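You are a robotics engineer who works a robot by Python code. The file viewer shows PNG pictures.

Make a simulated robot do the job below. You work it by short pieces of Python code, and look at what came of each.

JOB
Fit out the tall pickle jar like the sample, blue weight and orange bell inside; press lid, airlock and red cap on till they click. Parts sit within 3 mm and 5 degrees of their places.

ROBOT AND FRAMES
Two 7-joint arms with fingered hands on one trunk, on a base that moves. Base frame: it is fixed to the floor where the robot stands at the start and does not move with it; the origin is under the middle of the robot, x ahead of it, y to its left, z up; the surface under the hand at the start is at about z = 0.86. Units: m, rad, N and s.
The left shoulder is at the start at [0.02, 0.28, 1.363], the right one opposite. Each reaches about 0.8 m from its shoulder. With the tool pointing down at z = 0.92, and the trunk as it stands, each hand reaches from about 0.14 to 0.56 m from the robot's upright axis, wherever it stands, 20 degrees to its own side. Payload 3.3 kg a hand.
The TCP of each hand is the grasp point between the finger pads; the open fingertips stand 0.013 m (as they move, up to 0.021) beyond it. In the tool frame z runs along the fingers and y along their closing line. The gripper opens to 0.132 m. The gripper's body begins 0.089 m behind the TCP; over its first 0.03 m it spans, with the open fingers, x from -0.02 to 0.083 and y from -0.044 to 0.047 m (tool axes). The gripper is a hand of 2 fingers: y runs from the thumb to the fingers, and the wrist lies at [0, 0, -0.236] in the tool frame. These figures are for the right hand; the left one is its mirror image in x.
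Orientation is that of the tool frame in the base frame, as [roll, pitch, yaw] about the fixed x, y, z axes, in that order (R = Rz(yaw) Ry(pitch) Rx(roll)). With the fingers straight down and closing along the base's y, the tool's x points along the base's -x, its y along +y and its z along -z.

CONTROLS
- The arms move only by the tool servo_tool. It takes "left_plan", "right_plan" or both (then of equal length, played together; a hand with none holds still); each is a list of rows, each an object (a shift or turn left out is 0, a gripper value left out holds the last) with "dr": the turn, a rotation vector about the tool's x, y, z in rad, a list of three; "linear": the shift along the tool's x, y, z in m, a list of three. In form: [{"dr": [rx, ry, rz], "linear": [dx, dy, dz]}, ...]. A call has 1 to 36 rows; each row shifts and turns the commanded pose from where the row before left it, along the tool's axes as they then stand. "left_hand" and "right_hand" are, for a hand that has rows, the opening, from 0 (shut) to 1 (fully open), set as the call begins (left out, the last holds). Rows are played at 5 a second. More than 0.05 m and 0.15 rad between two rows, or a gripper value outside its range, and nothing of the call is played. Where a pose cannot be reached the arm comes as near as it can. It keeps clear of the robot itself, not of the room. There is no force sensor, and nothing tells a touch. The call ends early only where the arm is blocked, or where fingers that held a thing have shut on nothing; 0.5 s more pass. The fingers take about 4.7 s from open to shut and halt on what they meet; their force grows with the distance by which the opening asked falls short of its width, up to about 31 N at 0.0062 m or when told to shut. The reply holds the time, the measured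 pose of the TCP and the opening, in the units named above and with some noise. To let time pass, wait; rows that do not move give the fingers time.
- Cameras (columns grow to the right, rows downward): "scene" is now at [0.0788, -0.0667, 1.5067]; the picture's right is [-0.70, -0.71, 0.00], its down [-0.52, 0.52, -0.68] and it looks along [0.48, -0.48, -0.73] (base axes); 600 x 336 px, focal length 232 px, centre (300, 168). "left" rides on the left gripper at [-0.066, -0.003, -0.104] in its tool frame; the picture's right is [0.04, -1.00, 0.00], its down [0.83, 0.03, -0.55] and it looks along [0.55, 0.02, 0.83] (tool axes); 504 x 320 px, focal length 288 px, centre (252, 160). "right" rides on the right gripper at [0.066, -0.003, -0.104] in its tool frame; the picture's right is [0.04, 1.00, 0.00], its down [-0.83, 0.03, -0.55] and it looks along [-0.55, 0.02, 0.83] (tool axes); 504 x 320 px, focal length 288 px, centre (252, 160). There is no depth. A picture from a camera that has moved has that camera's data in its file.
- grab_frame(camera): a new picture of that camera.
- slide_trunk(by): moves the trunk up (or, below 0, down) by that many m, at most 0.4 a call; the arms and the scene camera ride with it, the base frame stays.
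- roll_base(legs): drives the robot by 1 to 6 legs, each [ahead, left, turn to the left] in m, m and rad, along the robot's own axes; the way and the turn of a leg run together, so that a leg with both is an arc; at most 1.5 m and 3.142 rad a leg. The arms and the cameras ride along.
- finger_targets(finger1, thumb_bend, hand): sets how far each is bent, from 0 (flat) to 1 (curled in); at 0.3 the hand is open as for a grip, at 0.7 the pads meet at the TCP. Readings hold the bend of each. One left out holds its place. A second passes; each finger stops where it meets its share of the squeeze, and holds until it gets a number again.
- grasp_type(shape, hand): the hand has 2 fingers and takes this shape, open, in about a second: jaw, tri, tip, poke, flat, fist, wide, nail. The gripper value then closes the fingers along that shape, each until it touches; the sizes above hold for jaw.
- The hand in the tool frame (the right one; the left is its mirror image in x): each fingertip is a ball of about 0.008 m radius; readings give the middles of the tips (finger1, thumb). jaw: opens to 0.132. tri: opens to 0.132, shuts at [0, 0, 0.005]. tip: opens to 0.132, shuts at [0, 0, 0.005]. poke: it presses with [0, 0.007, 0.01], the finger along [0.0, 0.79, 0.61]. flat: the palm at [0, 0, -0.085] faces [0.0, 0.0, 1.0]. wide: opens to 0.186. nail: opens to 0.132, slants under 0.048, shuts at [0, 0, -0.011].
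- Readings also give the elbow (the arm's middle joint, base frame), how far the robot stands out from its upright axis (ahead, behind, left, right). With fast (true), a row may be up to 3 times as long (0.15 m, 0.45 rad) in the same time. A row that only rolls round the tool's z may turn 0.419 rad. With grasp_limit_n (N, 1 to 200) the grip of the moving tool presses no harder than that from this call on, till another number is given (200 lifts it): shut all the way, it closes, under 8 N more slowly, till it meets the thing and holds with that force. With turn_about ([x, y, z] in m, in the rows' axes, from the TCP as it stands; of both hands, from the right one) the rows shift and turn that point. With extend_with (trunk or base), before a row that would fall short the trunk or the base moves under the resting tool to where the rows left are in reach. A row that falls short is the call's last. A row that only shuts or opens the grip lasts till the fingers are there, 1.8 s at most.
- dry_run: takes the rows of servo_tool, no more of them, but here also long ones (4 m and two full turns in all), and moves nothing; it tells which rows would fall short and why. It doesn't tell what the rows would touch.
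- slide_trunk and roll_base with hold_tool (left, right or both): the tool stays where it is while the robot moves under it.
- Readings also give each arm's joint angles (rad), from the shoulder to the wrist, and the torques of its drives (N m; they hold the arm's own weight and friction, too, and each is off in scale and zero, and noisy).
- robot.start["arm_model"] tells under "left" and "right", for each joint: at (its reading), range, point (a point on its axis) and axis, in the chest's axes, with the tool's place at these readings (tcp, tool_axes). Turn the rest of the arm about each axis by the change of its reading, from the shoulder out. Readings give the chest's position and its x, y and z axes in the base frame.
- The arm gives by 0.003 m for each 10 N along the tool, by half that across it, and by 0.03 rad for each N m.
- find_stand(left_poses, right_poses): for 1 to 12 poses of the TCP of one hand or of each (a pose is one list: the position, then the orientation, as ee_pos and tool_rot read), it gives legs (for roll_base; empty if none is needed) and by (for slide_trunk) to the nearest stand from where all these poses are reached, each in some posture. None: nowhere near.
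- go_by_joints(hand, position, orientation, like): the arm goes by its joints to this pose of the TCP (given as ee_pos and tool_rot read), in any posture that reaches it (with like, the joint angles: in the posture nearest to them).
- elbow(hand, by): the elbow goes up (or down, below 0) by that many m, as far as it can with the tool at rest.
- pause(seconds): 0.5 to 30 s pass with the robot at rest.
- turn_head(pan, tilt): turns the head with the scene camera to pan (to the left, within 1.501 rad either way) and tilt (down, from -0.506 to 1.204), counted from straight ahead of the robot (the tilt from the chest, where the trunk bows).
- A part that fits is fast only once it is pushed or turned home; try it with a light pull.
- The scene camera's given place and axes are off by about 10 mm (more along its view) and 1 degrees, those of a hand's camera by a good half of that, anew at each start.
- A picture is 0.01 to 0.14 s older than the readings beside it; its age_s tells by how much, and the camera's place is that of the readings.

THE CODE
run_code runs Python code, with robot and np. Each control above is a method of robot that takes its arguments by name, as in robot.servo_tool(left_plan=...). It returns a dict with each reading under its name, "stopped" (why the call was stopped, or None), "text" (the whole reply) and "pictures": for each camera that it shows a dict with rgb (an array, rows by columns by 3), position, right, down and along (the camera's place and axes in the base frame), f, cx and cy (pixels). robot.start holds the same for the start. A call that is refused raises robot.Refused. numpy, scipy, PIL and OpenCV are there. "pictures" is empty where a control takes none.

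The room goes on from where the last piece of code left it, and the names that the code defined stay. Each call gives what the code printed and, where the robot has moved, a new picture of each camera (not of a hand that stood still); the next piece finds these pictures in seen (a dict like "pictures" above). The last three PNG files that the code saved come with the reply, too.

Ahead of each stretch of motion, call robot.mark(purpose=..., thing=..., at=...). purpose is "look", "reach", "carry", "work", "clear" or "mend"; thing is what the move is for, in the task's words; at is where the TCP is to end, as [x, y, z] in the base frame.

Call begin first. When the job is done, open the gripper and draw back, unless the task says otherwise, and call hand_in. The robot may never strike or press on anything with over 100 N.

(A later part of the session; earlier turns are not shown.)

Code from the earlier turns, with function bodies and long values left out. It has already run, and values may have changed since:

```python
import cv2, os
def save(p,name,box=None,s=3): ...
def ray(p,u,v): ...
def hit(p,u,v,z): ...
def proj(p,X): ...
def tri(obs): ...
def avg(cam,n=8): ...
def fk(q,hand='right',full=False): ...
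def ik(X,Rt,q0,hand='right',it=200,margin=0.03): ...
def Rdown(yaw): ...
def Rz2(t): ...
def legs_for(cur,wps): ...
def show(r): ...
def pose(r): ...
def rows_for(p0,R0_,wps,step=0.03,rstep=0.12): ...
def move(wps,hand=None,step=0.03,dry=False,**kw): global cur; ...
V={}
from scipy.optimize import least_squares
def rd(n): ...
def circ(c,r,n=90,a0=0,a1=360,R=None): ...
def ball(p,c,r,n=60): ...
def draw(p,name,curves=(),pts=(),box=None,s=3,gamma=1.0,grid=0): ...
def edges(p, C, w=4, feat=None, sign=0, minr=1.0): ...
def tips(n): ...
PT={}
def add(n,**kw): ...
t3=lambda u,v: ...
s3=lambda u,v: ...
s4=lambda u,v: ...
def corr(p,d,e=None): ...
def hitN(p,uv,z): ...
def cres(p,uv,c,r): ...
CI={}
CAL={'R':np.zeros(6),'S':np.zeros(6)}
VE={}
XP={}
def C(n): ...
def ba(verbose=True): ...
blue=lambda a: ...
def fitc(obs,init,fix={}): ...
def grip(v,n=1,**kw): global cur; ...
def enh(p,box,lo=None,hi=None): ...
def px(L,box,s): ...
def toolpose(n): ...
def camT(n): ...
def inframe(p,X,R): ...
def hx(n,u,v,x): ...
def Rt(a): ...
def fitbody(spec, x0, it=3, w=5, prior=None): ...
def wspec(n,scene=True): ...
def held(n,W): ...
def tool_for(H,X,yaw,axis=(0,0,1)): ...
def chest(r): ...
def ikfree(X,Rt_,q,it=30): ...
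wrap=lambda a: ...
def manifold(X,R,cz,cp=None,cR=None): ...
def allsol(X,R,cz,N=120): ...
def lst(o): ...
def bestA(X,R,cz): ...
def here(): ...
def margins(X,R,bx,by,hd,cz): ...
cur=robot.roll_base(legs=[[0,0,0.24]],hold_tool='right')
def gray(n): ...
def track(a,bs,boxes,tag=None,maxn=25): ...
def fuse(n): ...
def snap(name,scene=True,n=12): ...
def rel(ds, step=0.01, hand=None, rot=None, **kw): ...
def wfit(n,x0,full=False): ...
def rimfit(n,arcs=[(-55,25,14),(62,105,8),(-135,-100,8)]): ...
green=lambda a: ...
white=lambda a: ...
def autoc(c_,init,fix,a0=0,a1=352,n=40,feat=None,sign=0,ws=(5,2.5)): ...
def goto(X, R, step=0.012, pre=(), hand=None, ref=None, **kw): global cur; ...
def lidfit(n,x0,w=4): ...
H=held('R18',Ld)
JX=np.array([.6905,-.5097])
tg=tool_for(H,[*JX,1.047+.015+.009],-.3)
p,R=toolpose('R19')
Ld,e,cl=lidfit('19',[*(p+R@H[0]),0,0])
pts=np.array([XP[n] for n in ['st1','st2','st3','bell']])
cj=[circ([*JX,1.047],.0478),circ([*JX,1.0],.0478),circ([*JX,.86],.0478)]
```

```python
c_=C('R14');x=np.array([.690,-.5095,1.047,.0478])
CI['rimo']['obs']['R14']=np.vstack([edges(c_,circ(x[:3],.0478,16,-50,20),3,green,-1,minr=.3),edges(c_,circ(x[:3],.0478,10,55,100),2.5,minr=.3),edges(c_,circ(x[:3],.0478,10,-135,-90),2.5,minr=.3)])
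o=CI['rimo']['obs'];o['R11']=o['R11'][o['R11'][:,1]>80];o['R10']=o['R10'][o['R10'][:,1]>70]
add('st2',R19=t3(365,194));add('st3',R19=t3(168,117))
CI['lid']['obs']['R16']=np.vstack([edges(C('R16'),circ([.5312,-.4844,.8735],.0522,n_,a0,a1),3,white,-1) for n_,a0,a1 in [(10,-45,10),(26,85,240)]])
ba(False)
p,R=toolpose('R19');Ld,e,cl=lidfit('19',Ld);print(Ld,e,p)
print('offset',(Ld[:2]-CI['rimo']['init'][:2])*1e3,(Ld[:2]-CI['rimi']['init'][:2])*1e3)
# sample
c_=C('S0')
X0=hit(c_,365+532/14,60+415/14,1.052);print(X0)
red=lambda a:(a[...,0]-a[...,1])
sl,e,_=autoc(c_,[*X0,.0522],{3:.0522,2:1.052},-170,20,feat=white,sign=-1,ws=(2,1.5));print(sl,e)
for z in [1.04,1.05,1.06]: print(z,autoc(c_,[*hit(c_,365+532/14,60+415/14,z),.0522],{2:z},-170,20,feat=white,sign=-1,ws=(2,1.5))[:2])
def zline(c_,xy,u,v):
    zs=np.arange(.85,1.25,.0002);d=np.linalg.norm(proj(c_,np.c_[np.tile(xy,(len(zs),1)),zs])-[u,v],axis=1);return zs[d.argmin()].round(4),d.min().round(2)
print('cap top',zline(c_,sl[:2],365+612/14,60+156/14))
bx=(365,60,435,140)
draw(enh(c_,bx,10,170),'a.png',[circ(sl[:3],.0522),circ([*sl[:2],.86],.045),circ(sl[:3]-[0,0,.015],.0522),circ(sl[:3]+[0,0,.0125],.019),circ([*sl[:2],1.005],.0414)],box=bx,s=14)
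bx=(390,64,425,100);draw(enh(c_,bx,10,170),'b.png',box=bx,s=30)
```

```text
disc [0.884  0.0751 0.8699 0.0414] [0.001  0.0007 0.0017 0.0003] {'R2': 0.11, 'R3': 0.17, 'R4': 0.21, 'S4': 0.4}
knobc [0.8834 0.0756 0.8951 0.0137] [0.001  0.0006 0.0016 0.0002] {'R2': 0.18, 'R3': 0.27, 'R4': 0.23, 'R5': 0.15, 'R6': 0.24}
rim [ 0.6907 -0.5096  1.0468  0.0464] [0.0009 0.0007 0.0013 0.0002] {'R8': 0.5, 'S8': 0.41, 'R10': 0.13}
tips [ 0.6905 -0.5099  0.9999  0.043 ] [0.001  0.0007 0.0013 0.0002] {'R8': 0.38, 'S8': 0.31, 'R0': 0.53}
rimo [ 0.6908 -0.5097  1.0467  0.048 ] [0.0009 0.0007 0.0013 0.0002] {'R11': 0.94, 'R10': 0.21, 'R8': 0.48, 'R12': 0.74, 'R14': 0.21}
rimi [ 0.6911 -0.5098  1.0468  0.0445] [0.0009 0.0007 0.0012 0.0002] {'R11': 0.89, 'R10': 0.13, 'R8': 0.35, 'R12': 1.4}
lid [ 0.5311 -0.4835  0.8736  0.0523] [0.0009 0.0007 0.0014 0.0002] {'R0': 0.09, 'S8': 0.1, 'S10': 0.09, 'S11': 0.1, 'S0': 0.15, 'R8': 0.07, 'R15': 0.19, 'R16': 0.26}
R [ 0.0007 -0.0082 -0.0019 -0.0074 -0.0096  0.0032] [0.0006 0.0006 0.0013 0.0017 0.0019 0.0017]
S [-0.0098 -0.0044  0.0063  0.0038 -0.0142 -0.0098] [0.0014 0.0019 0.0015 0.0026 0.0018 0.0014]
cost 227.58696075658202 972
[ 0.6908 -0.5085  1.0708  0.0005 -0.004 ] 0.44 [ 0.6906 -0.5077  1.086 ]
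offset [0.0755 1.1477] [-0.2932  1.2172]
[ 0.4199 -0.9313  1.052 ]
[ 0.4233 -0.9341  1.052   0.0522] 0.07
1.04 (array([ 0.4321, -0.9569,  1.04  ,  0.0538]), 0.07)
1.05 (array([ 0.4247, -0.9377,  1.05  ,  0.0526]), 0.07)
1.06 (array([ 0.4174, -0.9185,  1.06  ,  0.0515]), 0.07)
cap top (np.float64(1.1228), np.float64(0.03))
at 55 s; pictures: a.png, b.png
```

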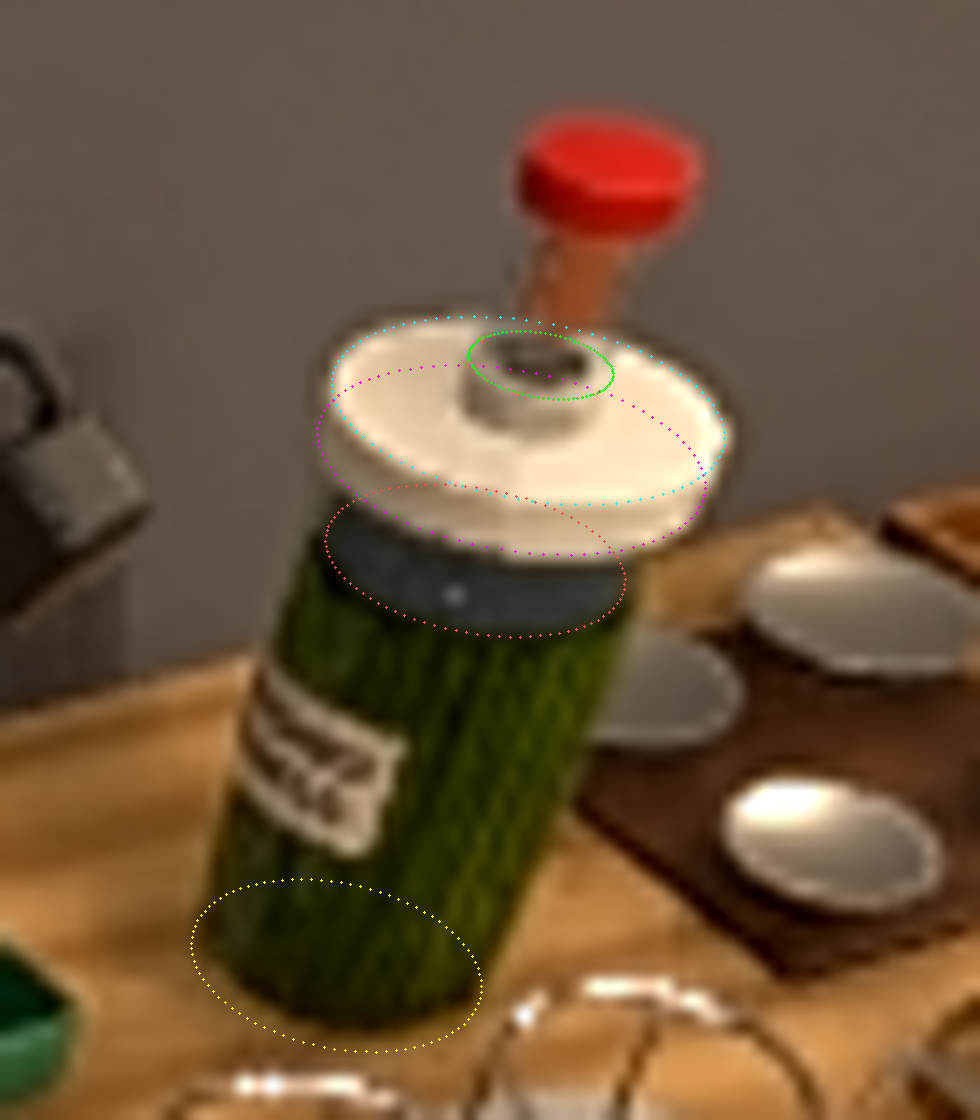

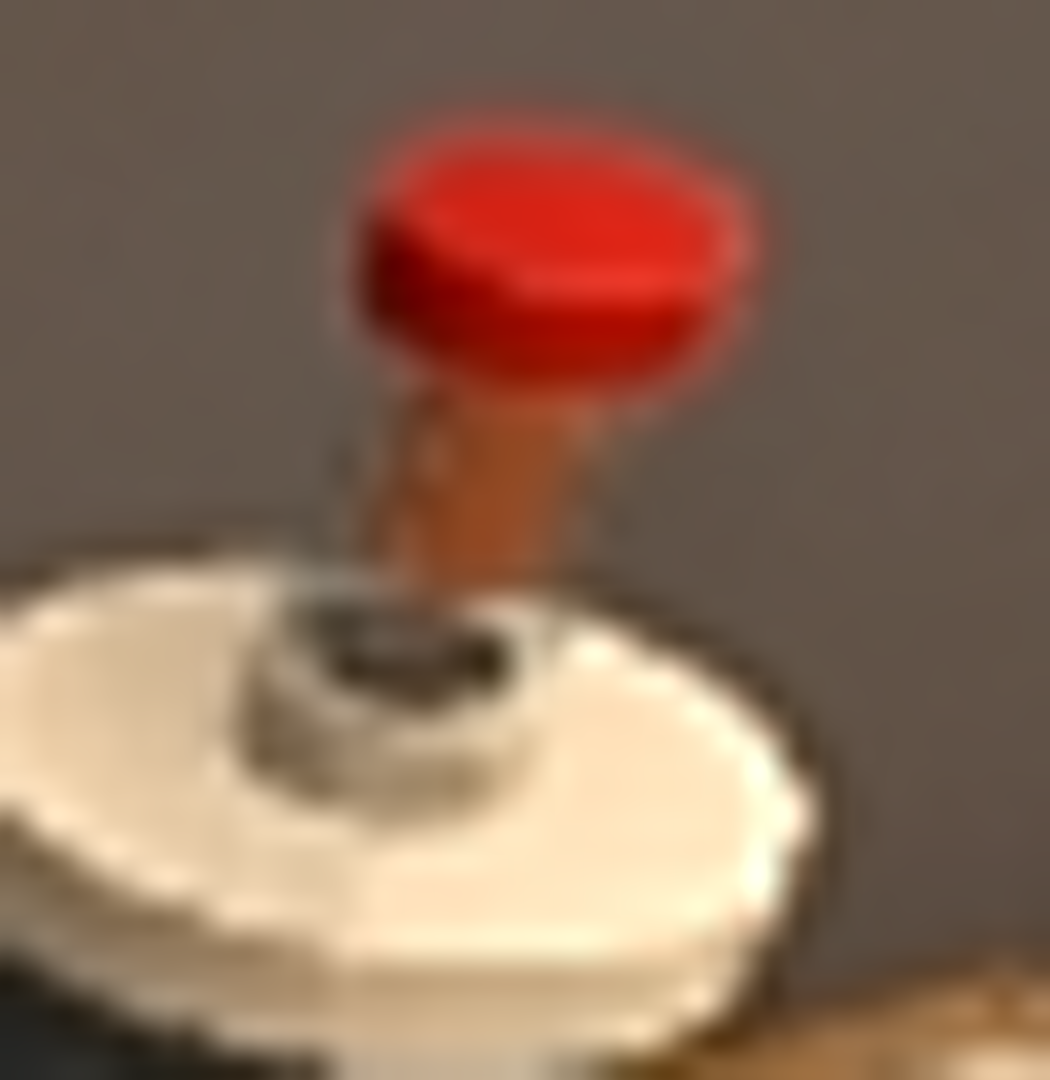

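```python
rel([(0,-.0012,-.003),(0,-.0012,-.017,.004)])
def reg(n,refs=('R19',),boxes=[(420,0,504,200),(0,0,140,85)]):
    # refine the pose of hand view n against known points, tracked from reference views
    X=[];U=[]
    for a in refs:
        ga,gb=gray(a),gray(n);nm=[k for k in PT if a in PT[k] and k in XP]
        P=np.array([PT[k][a]-.5 for k in nm],np.float32)[:,None];VE.pop(n,None)
        G=(proj(C(n),np.array([XP[k] for k in nm]))-.5).astype(np.float32)[:,None]
        Q,s1,_=cv2.calcOpticalFlowPyrLK(ga,gb,P,G.copy(),winSize=(15,15),maxLevel=1,flags=cv2.OPTFLOW_USE_INITIAL_FLOW)
        for k,q,g,s in zip(nm,Q[:,0],G[:,0],s1):
            if s and np.linalg.norm(q-g)<4 and 6<q[0]<498 and 6<q[1]<314:X.append(XP[k]);U.append(q+.5)
    X=np.array(X);U=np.array(U)
    if len(X)<2:print('no points');return
    s=least_squares(lambda e:np.r_[e/[.0005,.0005,.0005,.0015,.0015,.0015],((proj(corr(V[n],CAL['R'],e),X)-U)/.4).ravel()],np.zeros(6),loss='soft_l1',f_scale=1.5,x_scale=.001)
    VE[n]=s.x;print('reg',len(X),(s.x*1e3).round(1),np.median(np.abs(s.fun[6:])*.4).round(2))
def lidlook(n,dz):
    global Ld
    snap(n);reg('R'+n);p,R=toolpose('R'+n);Ld,e,cl=lidfit(n,[*(p+R@H[0]+[0,0,dz]),0,0],6);print('lid',Ld,e,'tcp',p,R.T@(Ld[:3]-p))
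    draw(C('R'+n),'a.png',cl,s=3,gamma=.7)
    draw(C('S'+n),'b.png',[],box=(310,90,390,210),s=10,gamma=.7)
lidlook('20',0)
```

```text
{'stopped': None, 't': 56.3, 'right_ee_pos': [0.6894, -0.5104, 1.0707], 'right_tool_rot': [-3.131, 0.0, 2.846], 'right_finger_gap': 0.035, 'right_fingertips': [[-0.0003, 0.0245, 0.0031], [-0.0002, -0.0228, 0.0031]], 'right_joint angles': [-0.489, 2.241, 0.126, 1.655, -1.058, 0.531, 1.379], 'right_joint torques': [8.4, 8.95, 3.09, -2.04, -0.55, -0.21, -0.05], 'right_elbow': [0.5113, -0.6079, 1.4418], 'robot x, y, heading': [0.0982, -0.2797, 0.643], 'chest position': [0.1046, -0.2802, 1.2911]}
err mm [-1.2 -1.6  1.5] rot [ 0.0019 -0.0006  0.    ]
reg 10 [-0.4  0.3  0.1 -1.3 -0.1 -3.3] 0.47
lid [ 0.6903 -0.5108  1.0552  0.0031 -0.0036] 0.51 tcp [ 0.6901 -0.5102  1.0704] [-0.0003 -0.0003  0.0152]
at 56 s; pictures: scene, right, a.png, b.png
```

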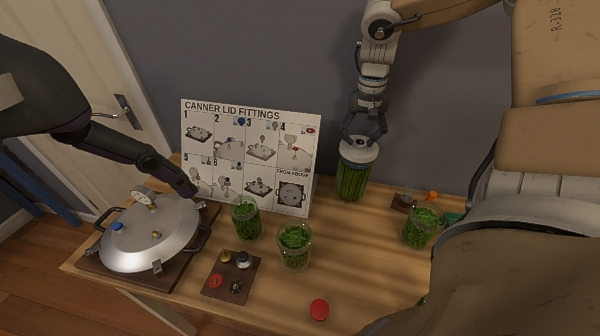

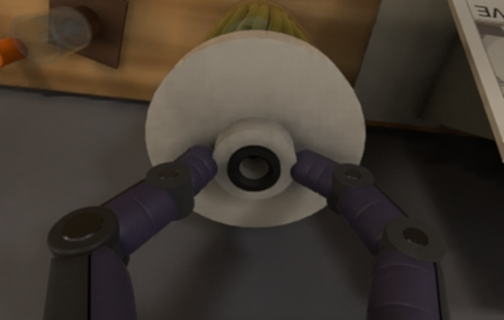

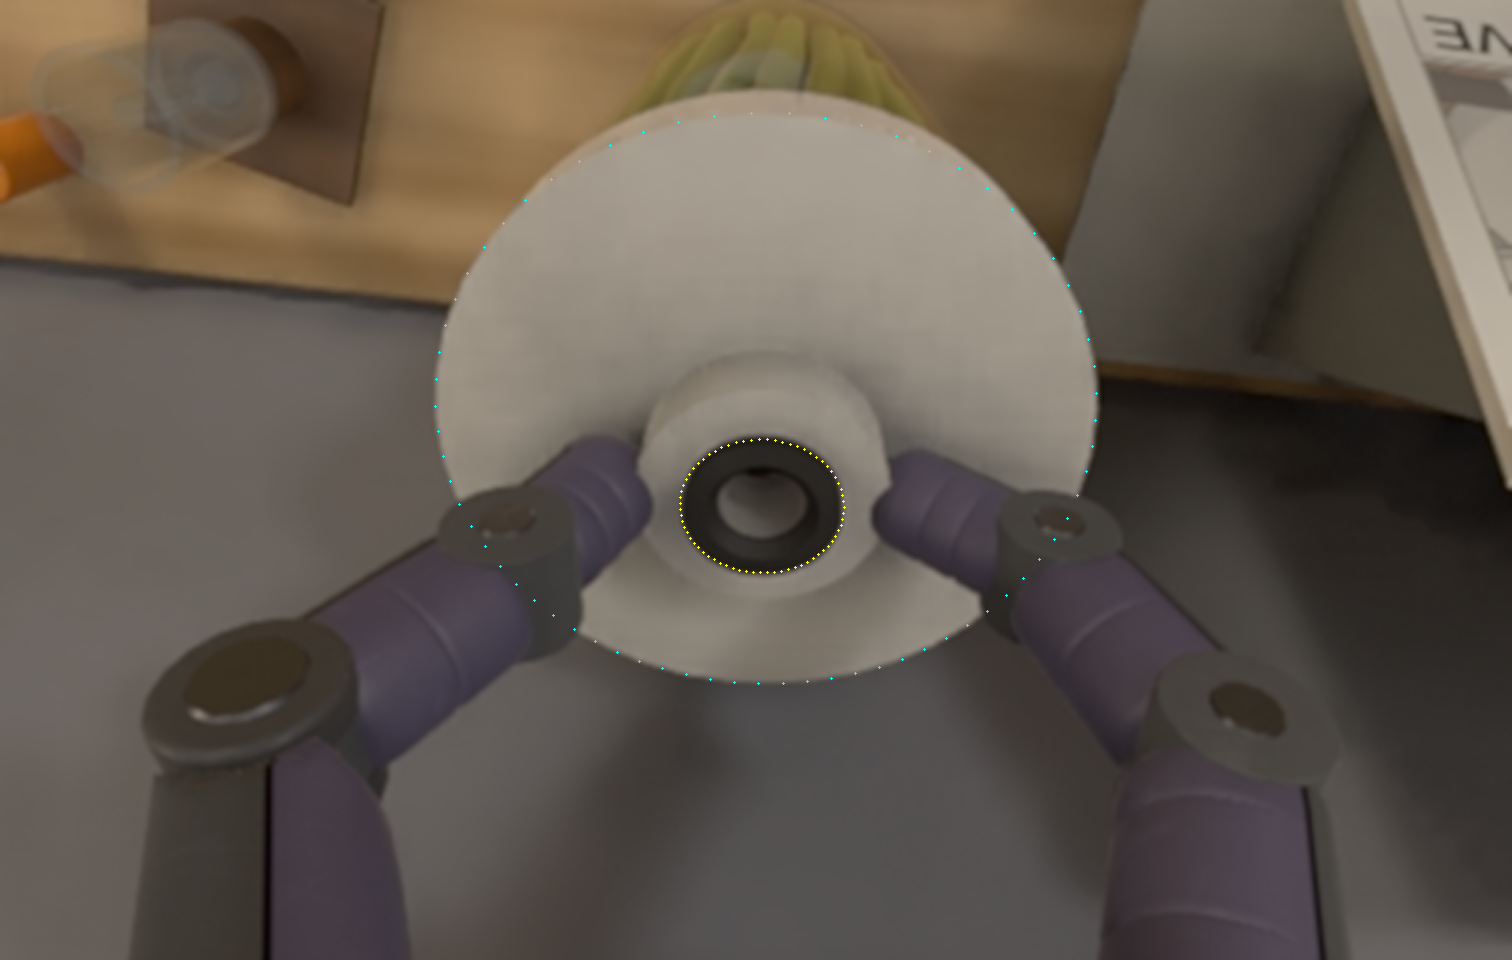

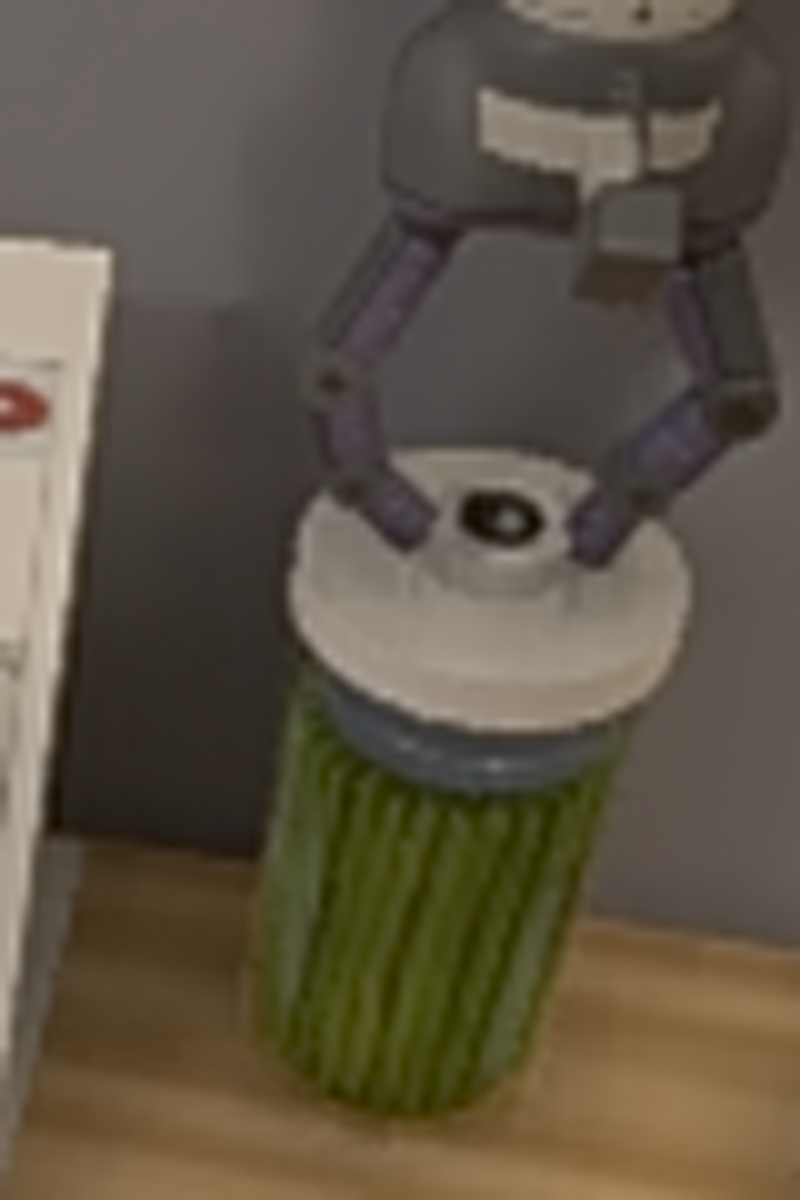

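```python
def force(r,r0):
    x,R,pts,axs=fk(r['right_joint angles'],full=True);J=np.cross(axs,x-pts);w=1/np.array([.6,.6,.3,.3,.1,.1,.05])
    dt=np.array(r['right_joint torques'])-np.array(r0['right_joint torques'])
    return (chest(r)[1]@np.linalg.lstsq(J*w[:,None],dt*w,rcond=None)[0]).round(1)
print('F20',force(rd('R20'),rd('R19')),'F17',force(rd('R17'),rd('R18')),'F16',force(rd('R16'),rd('R18')))
robot.mark(purpose='work',thing='lid',at=[0.69,-0.51,1.064])
rel([(.0002,.0004,-.010,.002)])
print('F',force(cur,rd('R19')))
lidlook('21',0.001)
```

```text
F20 [-0.4 -1.7 -0.2] F17 [  1.    4.2 -16.6] F16 [-1.2  2.  -9.7]
{'stopped': None, 't': 57.7, 'right_ee_pos': [0.6898, -0.509, 1.0661], 'right_tool_rot': [-3.13, 0.004, 2.846], 'right_finger_gap': 0.0355, 'right_fingertips': [[0.0001, 0.0247, 0.0049], [-0.0002, -0.0228, 0.0031]], 'right_joint angles': [-0.501, 2.236, 0.127, 1.649, -1.049, 0.524, 1.377], 'right_joint torques': [3.39, 4.73, 0.24, -0.1, -0.36, -0.39, -0.05], 'right_elbow': [0.5097, -0.6048, 1.4367], 'robot x, y, heading': [0.0982, -0.2797, 0.643], 'chest position': [0.1021, -0.2783, 1.2921]}
err mm [0.2 1.  5.4] rot [-0.0021 -0.0035 -0.    ]
F [  0.6  -1.7 -17.7]
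reg 8 [-0.2  0.6  0.1 -1.4  0.9 -1.2] 0.42
lid [ 0.6907 -0.5095  1.0515  0.0011 -0.0044] 0.55 tcp [ 0.6904 -0.5094  1.0663] [-0.0003  0.0001  0.0148]
at 58 s; pictures: scene, a.png, b.png
```

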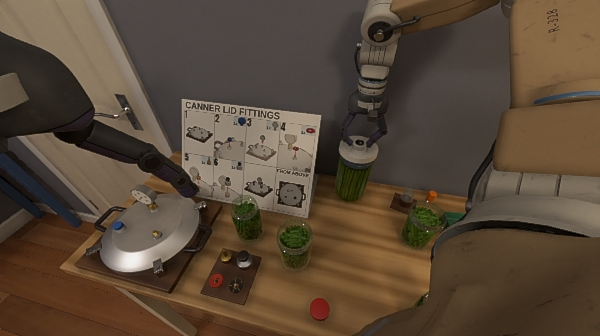

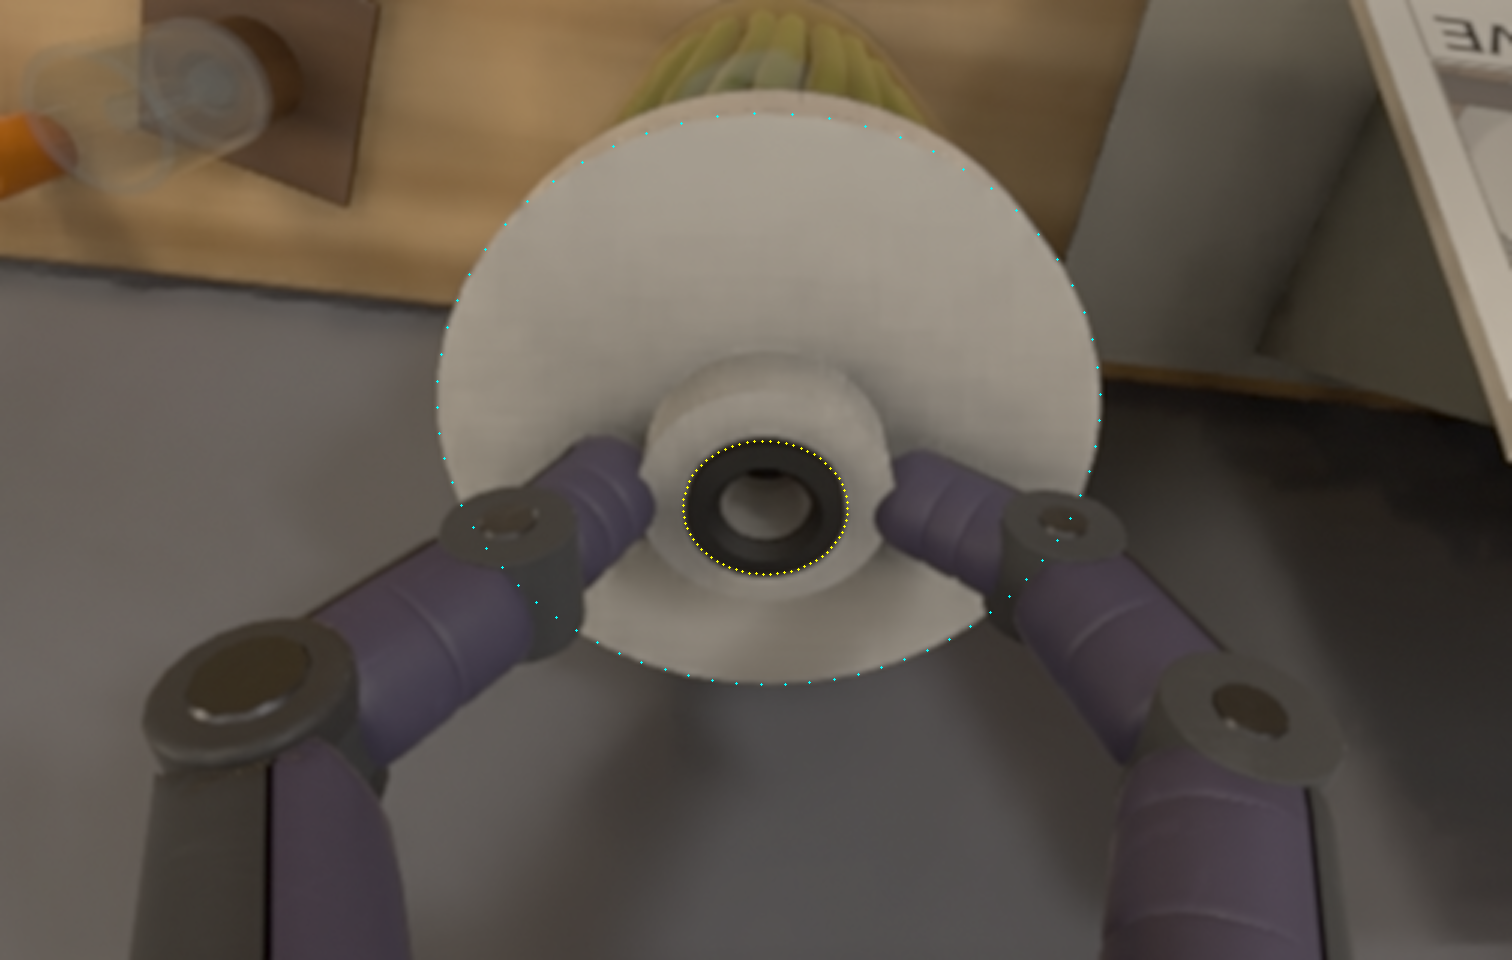

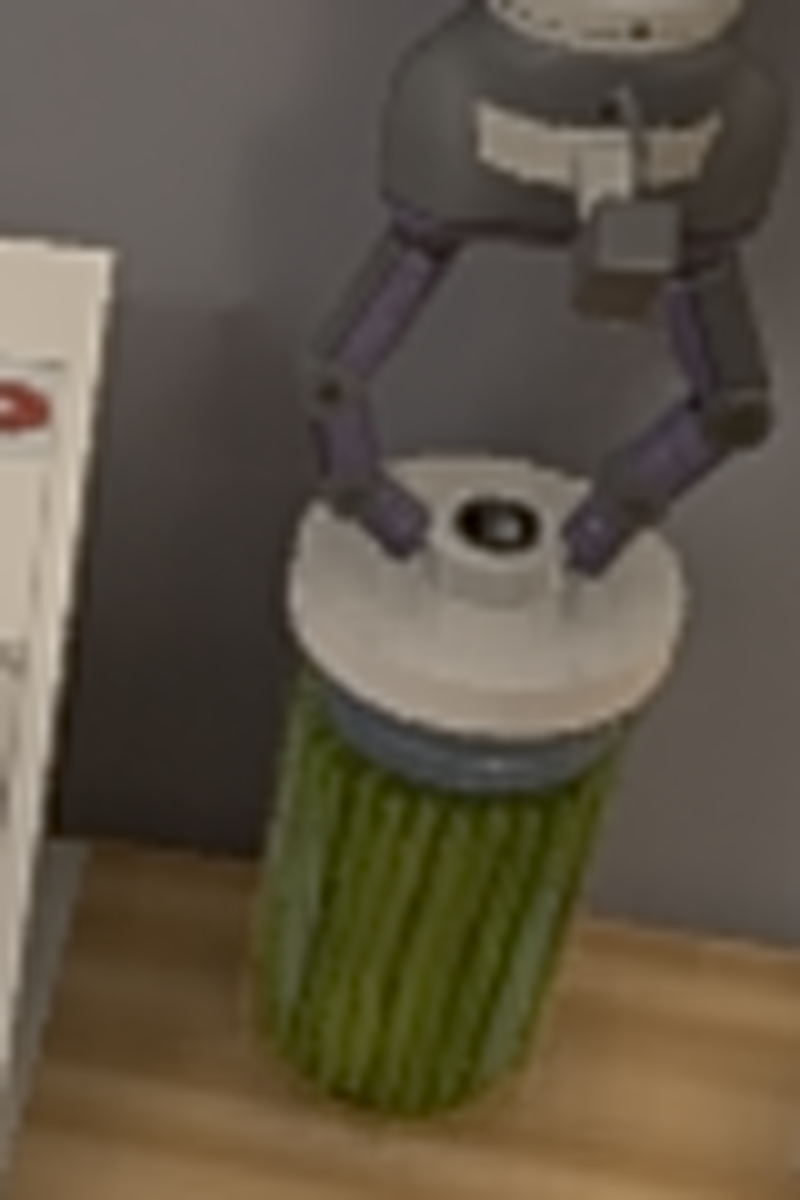

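```python
rel([(0,0,-.005,.002)])
print('F',force(cur,rd('R19')))
lidlook('22',0.001)
```

```text
{'stopped': None, 't': 58.5, 'right_ee_pos': [0.69, -0.5085, 1.0656], 'right_tool_rot': [-3.125, 0.006, 2.845], 'right_finger_gap': 0.0369, 'right_fingertips': [[0.0004, 0.0237, 0.0029], [-0.0002, -0.0228, 0.0031]], 'right_joint angles': [-0.515, 2.241, 0.133, 1.641, -1.045, 0.524, 1.381], 'right_joint torques': [-0.81, 2.27, -0.15, 1.5, 0.52, 0.14, 0.08], 'right_elbow': [0.5116, -0.6025, 1.4391], 'robot x, y, heading': [0.0982, -0.2798, 0.643], 'chest position': [0.1014, -0.2787, 1.2909]}
err mm [0.2 0.5 4.5] rot [-0.0054 -0.0005 -0.001 ]
F [  0.4   2.  -29.4]
reg 8 [-0.2  0.1  0.  -0.5  1.2 -1.9] 0.45
lid [ 0.691  -0.5094  1.0514  0.0001 -0.0017] 0.46 tcp [ 0.6907 -0.5088  1.0658] [-0.0004 -0.0003  0.0144]
at 59 s; pictures: scene, a.png, b.png
```

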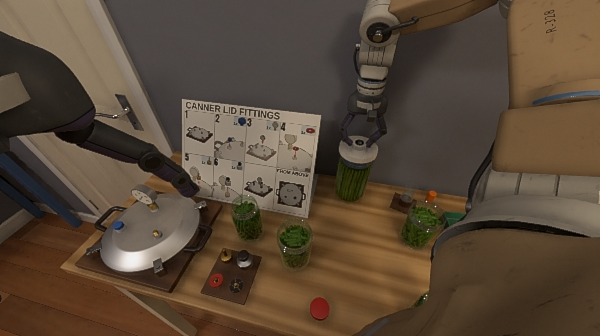

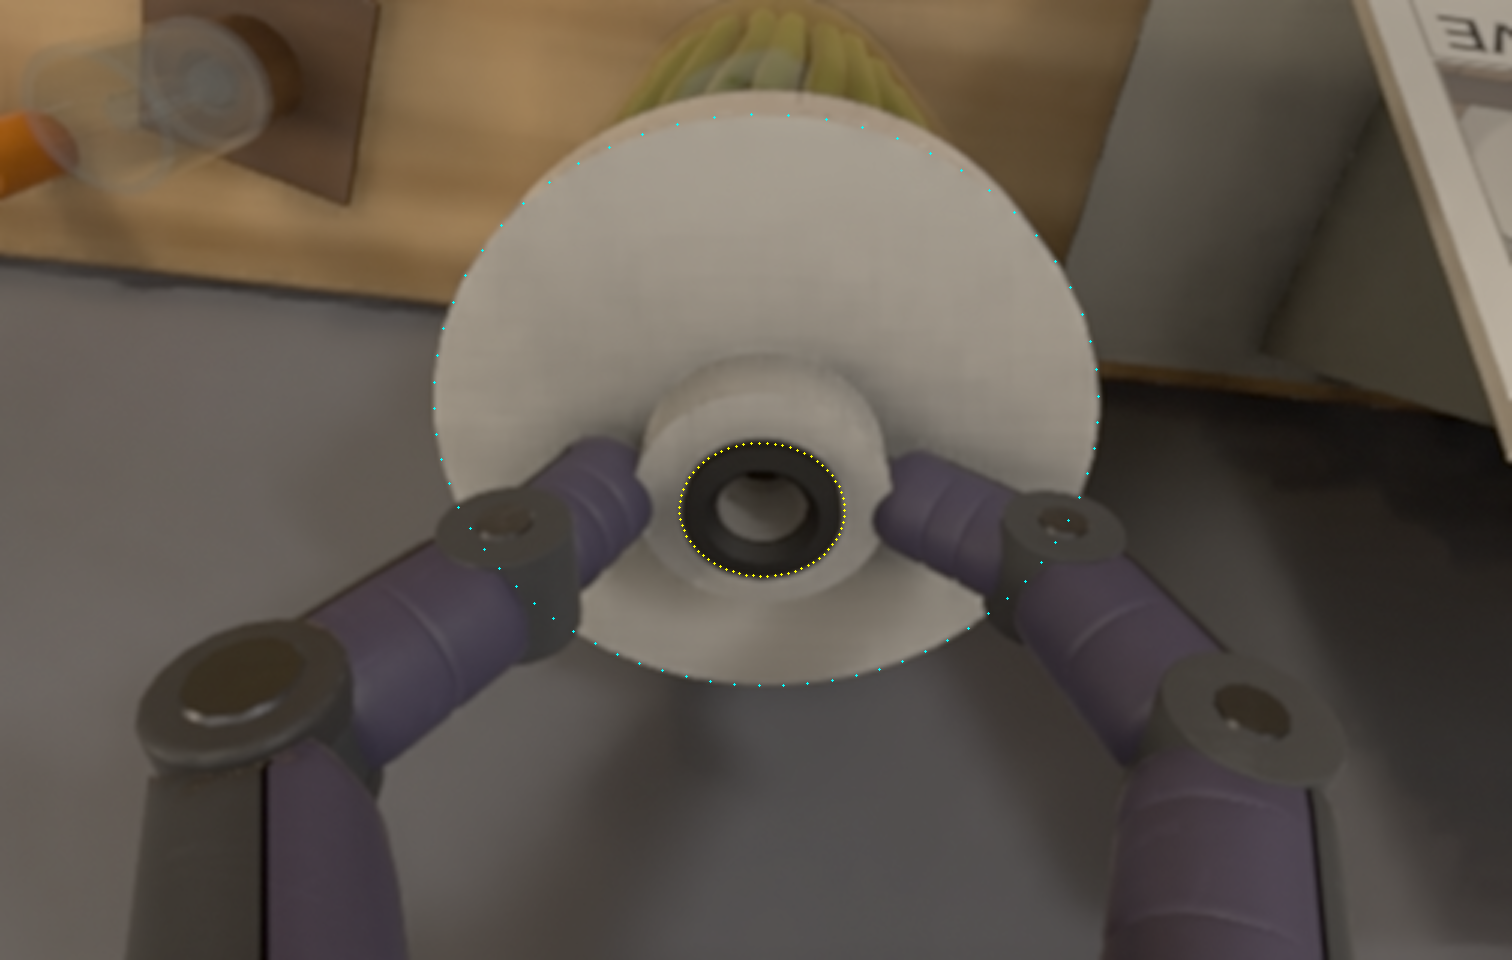

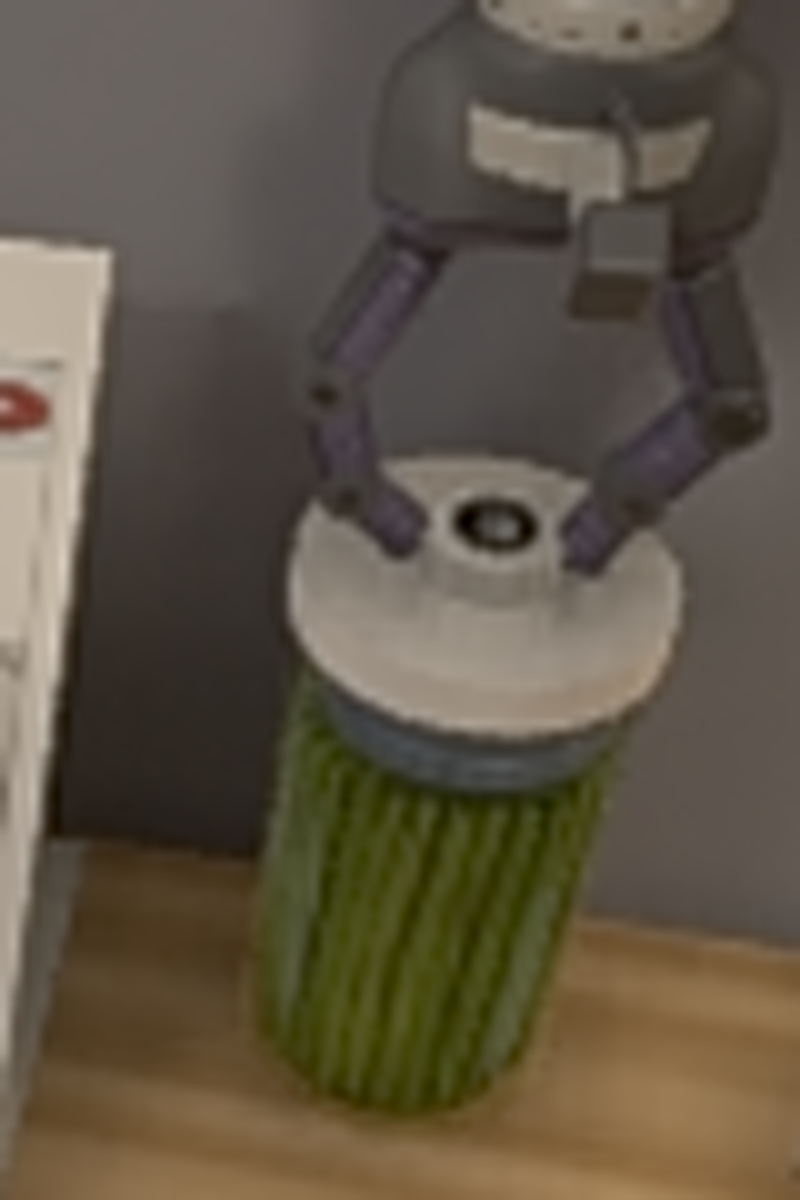

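```python
rel([(0,0,.012,.004),(0,0,.019,.002)],hand=0,grasp_limit_n=4)
print('F',force(cur,rd('R19')))
lidlook('23',-0.002)
```

```text
{'stopped': None, 't': 60.4, 'right_ee_pos': [0.69, -0.509, 1.0738], 'right_tool_rot': [-3.129, 0.0, 2.843], 'right_finger_gap': 0.0341, 'right_fingertips': [[0.0, 0.0254, 0.0038], [-0.0002, -0.0228, 0.0031]], 'right_joint angles': [-0.476, 2.246, 0.126, 1.655, -1.068, 0.541, 1.377], 'right_joint torques': [7.32, 9.57, 3.23, -2.49, -0.26, 0.05, -0.06], 'right_elbow': [0.5092, -0.6049, 1.4438], 'robot x, y, heading': [0.0982, -0.2797, 0.643], 'chest position': [0.1035, -0.2792, 1.2908]}
err mm [  0.   -0.5 -10.8] rot [ 0.0056  0.0046 -0.002 ]
F [-0.6 -0.6 -0.6]
reg 13 [-0.4  0.7 -0.2 -1.1 -0.4 -2.6] 0.58
lid [ 0.6907 -0.5096  1.0518  0.0002 -0.0018] 0.45 tcp [ 0.6897 -0.5096  1.0743] [-0.0009  0.0006  0.0225]
at 60 s; pictures: scene, right, a.png, b.png
```

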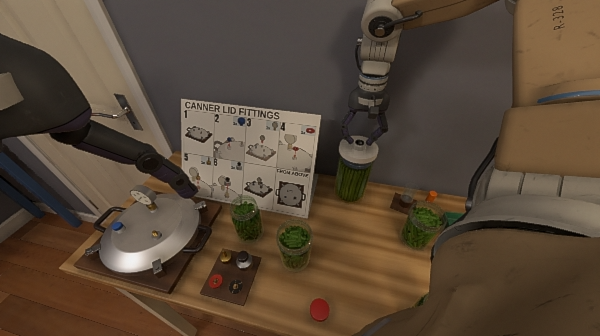

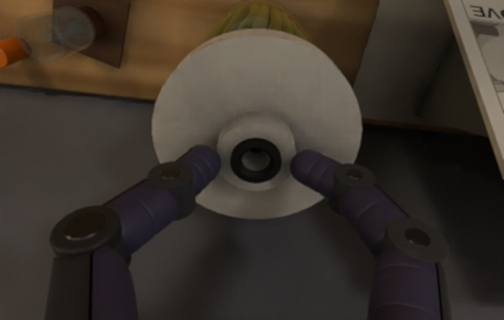

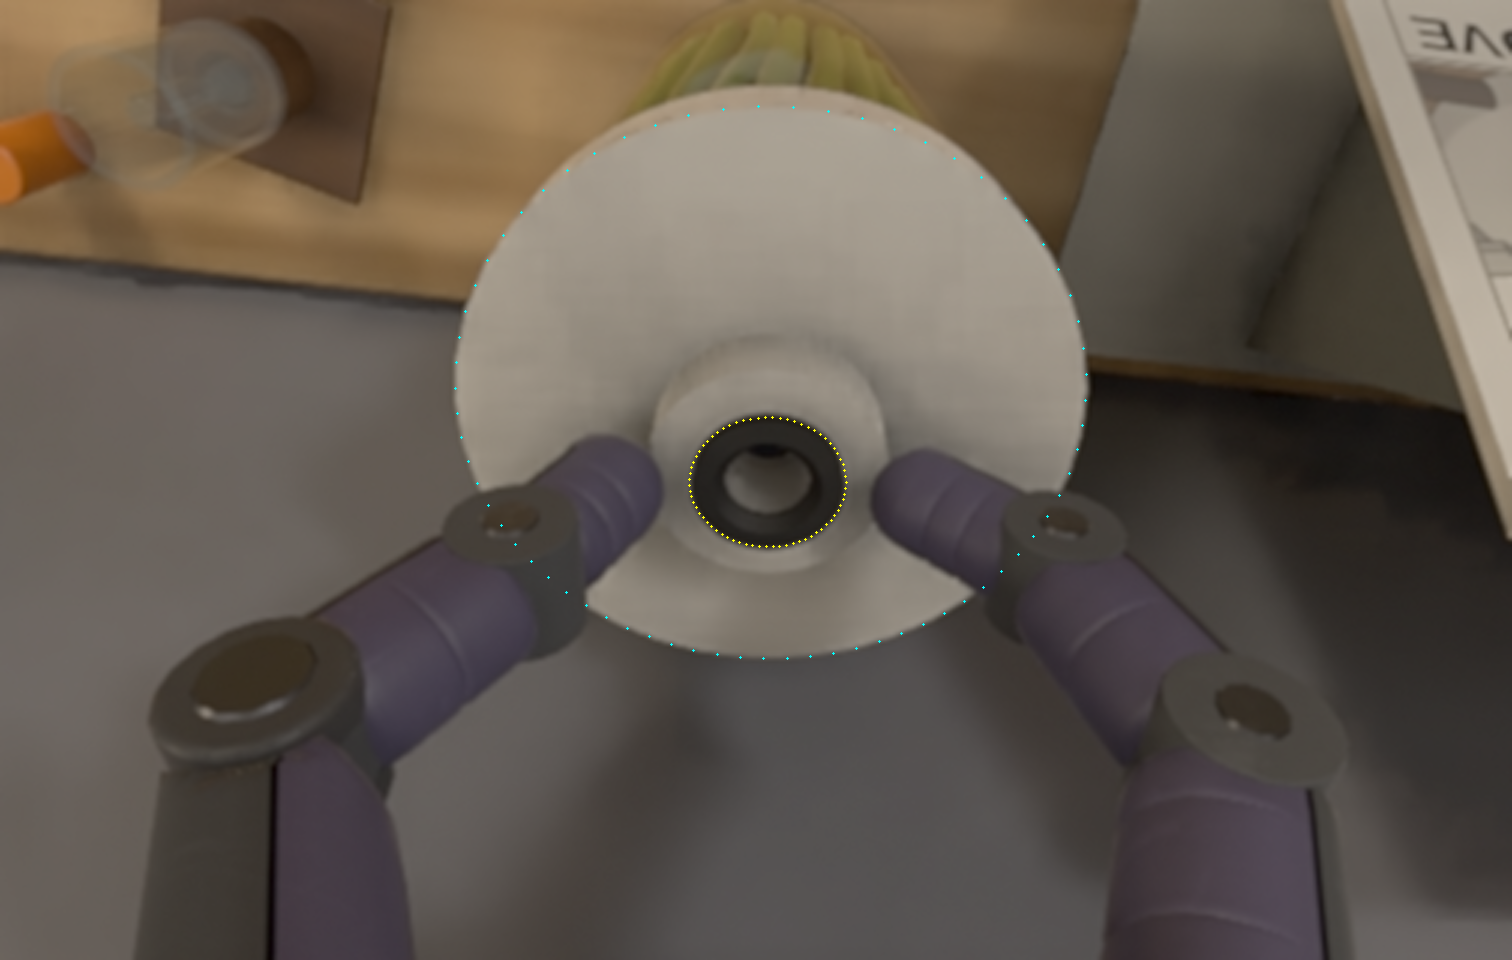

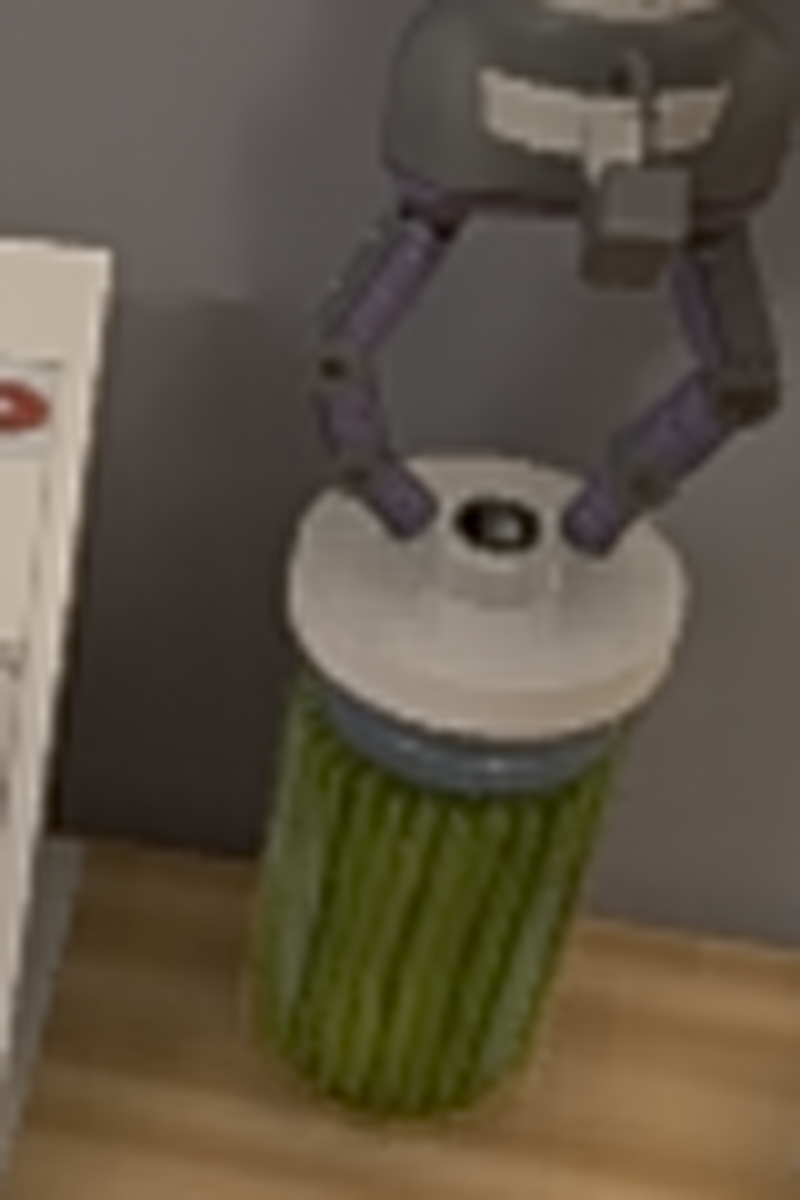

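```python
LID=Ld.copy()
top=[(C('R10'),px([(462,340),(490,255),(560,220),(690,597),(760,590),(600,565),(500,470),(838,480)],(0,0),9)),
     (C('R11'),px([(212,340),(250,245),(330,212),(240,455),(340,570),(480,632),(590,590),(637,480),(600,370)],(0,0),9)),
     (C('S8'),px([(300,713),(235,755),(370,765)],(330,145),14))]
bot=[(C('R10'),px([(830,165),(900,178),(1000,255),(1045,380),(1010,470),(760,190)],(0,0),9)),
     (C('R11'),px([(670,160),(760,185),(850,265),(895,390),(860,490),(590,180)],(0,0),9)),
     (C('S8'),px([(213,900),(235,938),(285,954),(335,940),(352,905)],(330,145),14))]
def f(y): return np.concatenate([cres(c_,uv,np.array([y[0],y[1],y[2]]),y[4]) for c_,uv in top]+[cres(c_,uv,np.array([y[0],y[1],y[3]]),y[4]) for c_,uv in bot])
s=least_squares(f,[.62,-.66,.935,.885,.018],x_scale=.001,loss='soft_l1',f_scale=.5);AL=s.x;print(AL,np.abs(s.fun).mean())
print([XP[n] for n in ['st1','st2','st3','bell']],(XP['st1']+XP['st3'])/2)
bj,e=fitc([(C('R8'),px([(615,5),(655,55),(725,74),(795,55),(838,5)],(0,0),3)),(C('S8'),px([(1053,680),(1095,640),(1137,680),(1092,719)],(0,0),3)),(C('S0'),px([(845,480),(950,422),(1045,490),(945,560)],(240,80),10))],[.51,-.645,.98,.04]);print('bean jar',bj,e)
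ca=[circ(AL[:3],AL[4]),circ([*AL[:2],AL[3]],AL[4])]
bx=(0,0,170,110);draw(enh(C('R14'),bx),'a.png',ca,box=bx,s=8)
bx=(335,160,395,215);draw(enh(C('S10'),bx),'b.png',ca,box=bx,s=16)
```

```text
[ 0.6196 -0.6641  0.9427  0.8927  0.018 ] 0.2950193560117052
[array([ 0.6137, -0.6165,  0.8618]), array([ 0.6682, -0.6599,  0.8607]), array([ 0.6253, -0.7115,  0.8667]), array([ 0.6215, -0.7527,  0.8939])] [ 0.6195 -0.664   0.8642]
bean jar [ 0.5053 -0.6373  0.9688  0.0409] 0.68
at 60 s; pictures: a.png, b.png
```

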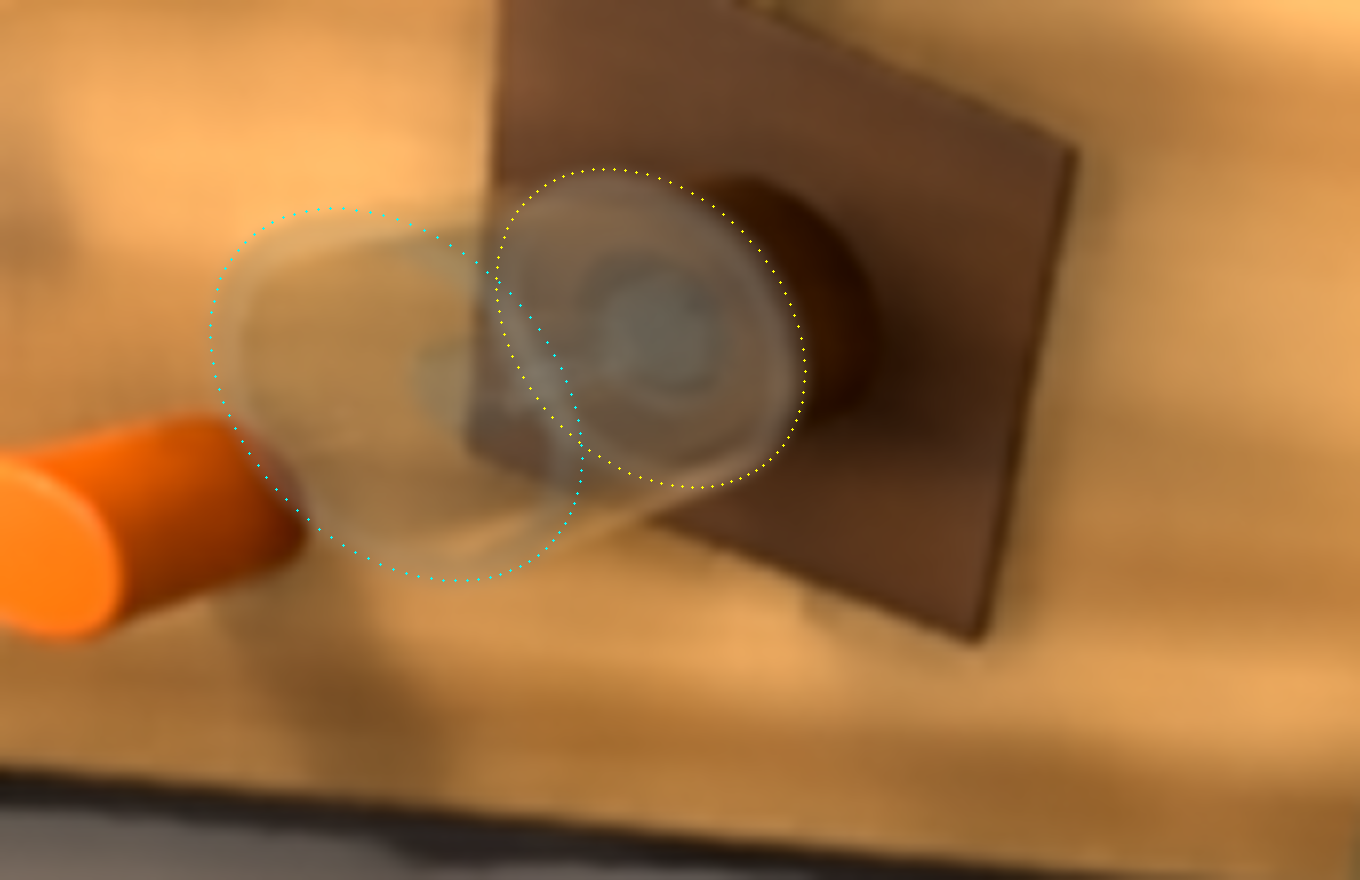

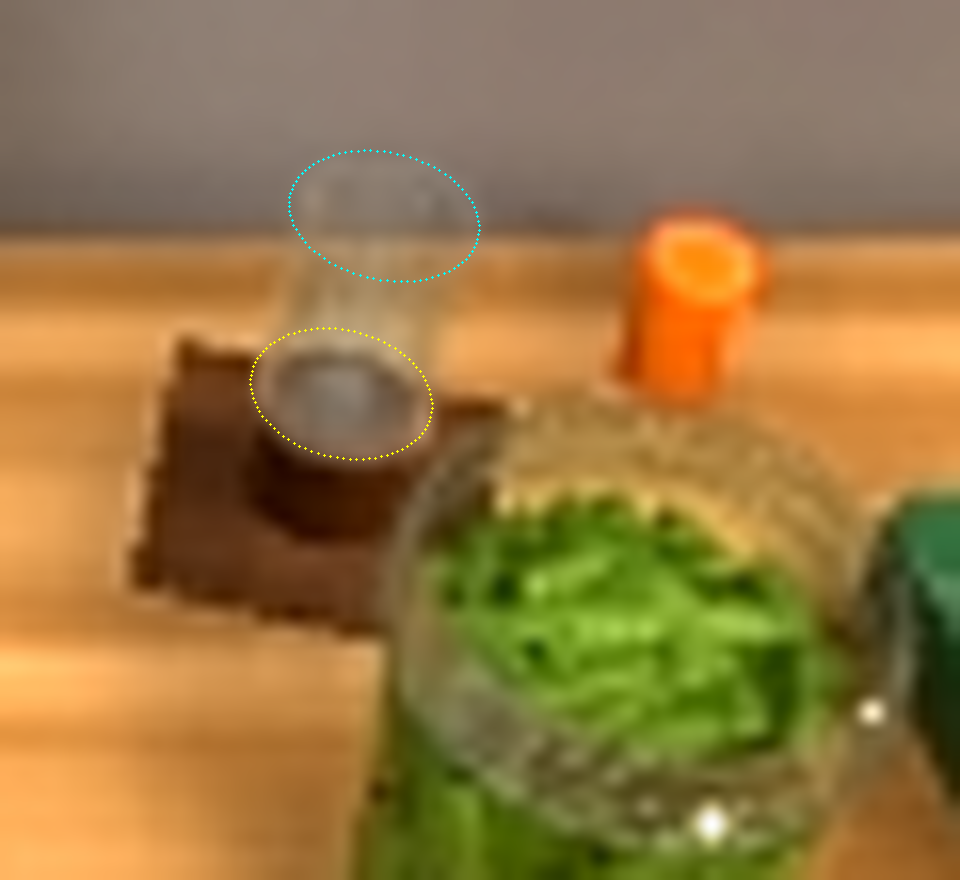

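```python
robot.mark(purpose='reach',thing='airlock',at=[*AL[:2],0.917])
goto([*AL[:2],0.98],Rdown(-.3),.02,pre=[([.690,-.5096,1.08],Rdown(-.3),.006),([.686,-.52,1.10],Rdown(-.3)),([.64,-.625,1.10],Rdown(-.3)),([.622,-.66,1.06],Rdown(-.3))],ref='R23',hand=0.41)
snap('24')
bx=(170,20,340,170);draw(enh(C('R24'),bx),'a.png',ca,box=bx,s=8)
print(hit(C('R10'),0,87,.86),hit(C('R10'),170,104,.86))
```

```text
{'stopped': None, 't': 63.4, 'right_ee_pos': [0.6196, -0.6655, 0.9804], 'right_tool_rot': [-3.139, -0.003, 2.837], 'right_finger_gap': 0.0542, 'right_fingertips': [[0.0005, 0.0353, 0.0048], [-0.0002, -0.0355, 0.0042]], 'right_joint angles': [0.312, 1.95, -0.826, 1.789, -1.016, 0.248, 1.025], 'right_joint torques': [3.14, 13.32, 4.01, -0.98, 0.06, -0.11, 0.02], 'right_elbow': [0.4432, -0.7201, 1.3819], 'robot x, y, heading': [0.0982, -0.2797, 0.643], 'chest position': [0.1036, -0.2815, 1.2913]}
err mm [-0.0194 -1.3876  0.4   ] rot [-0.0016  0.0036 -0.0046]
[ 0.6381 -0.8288  0.86  ] [ 0.7145 -0.6333  0.86  ]
at 63 s; pictures: scene, right, a.png
```

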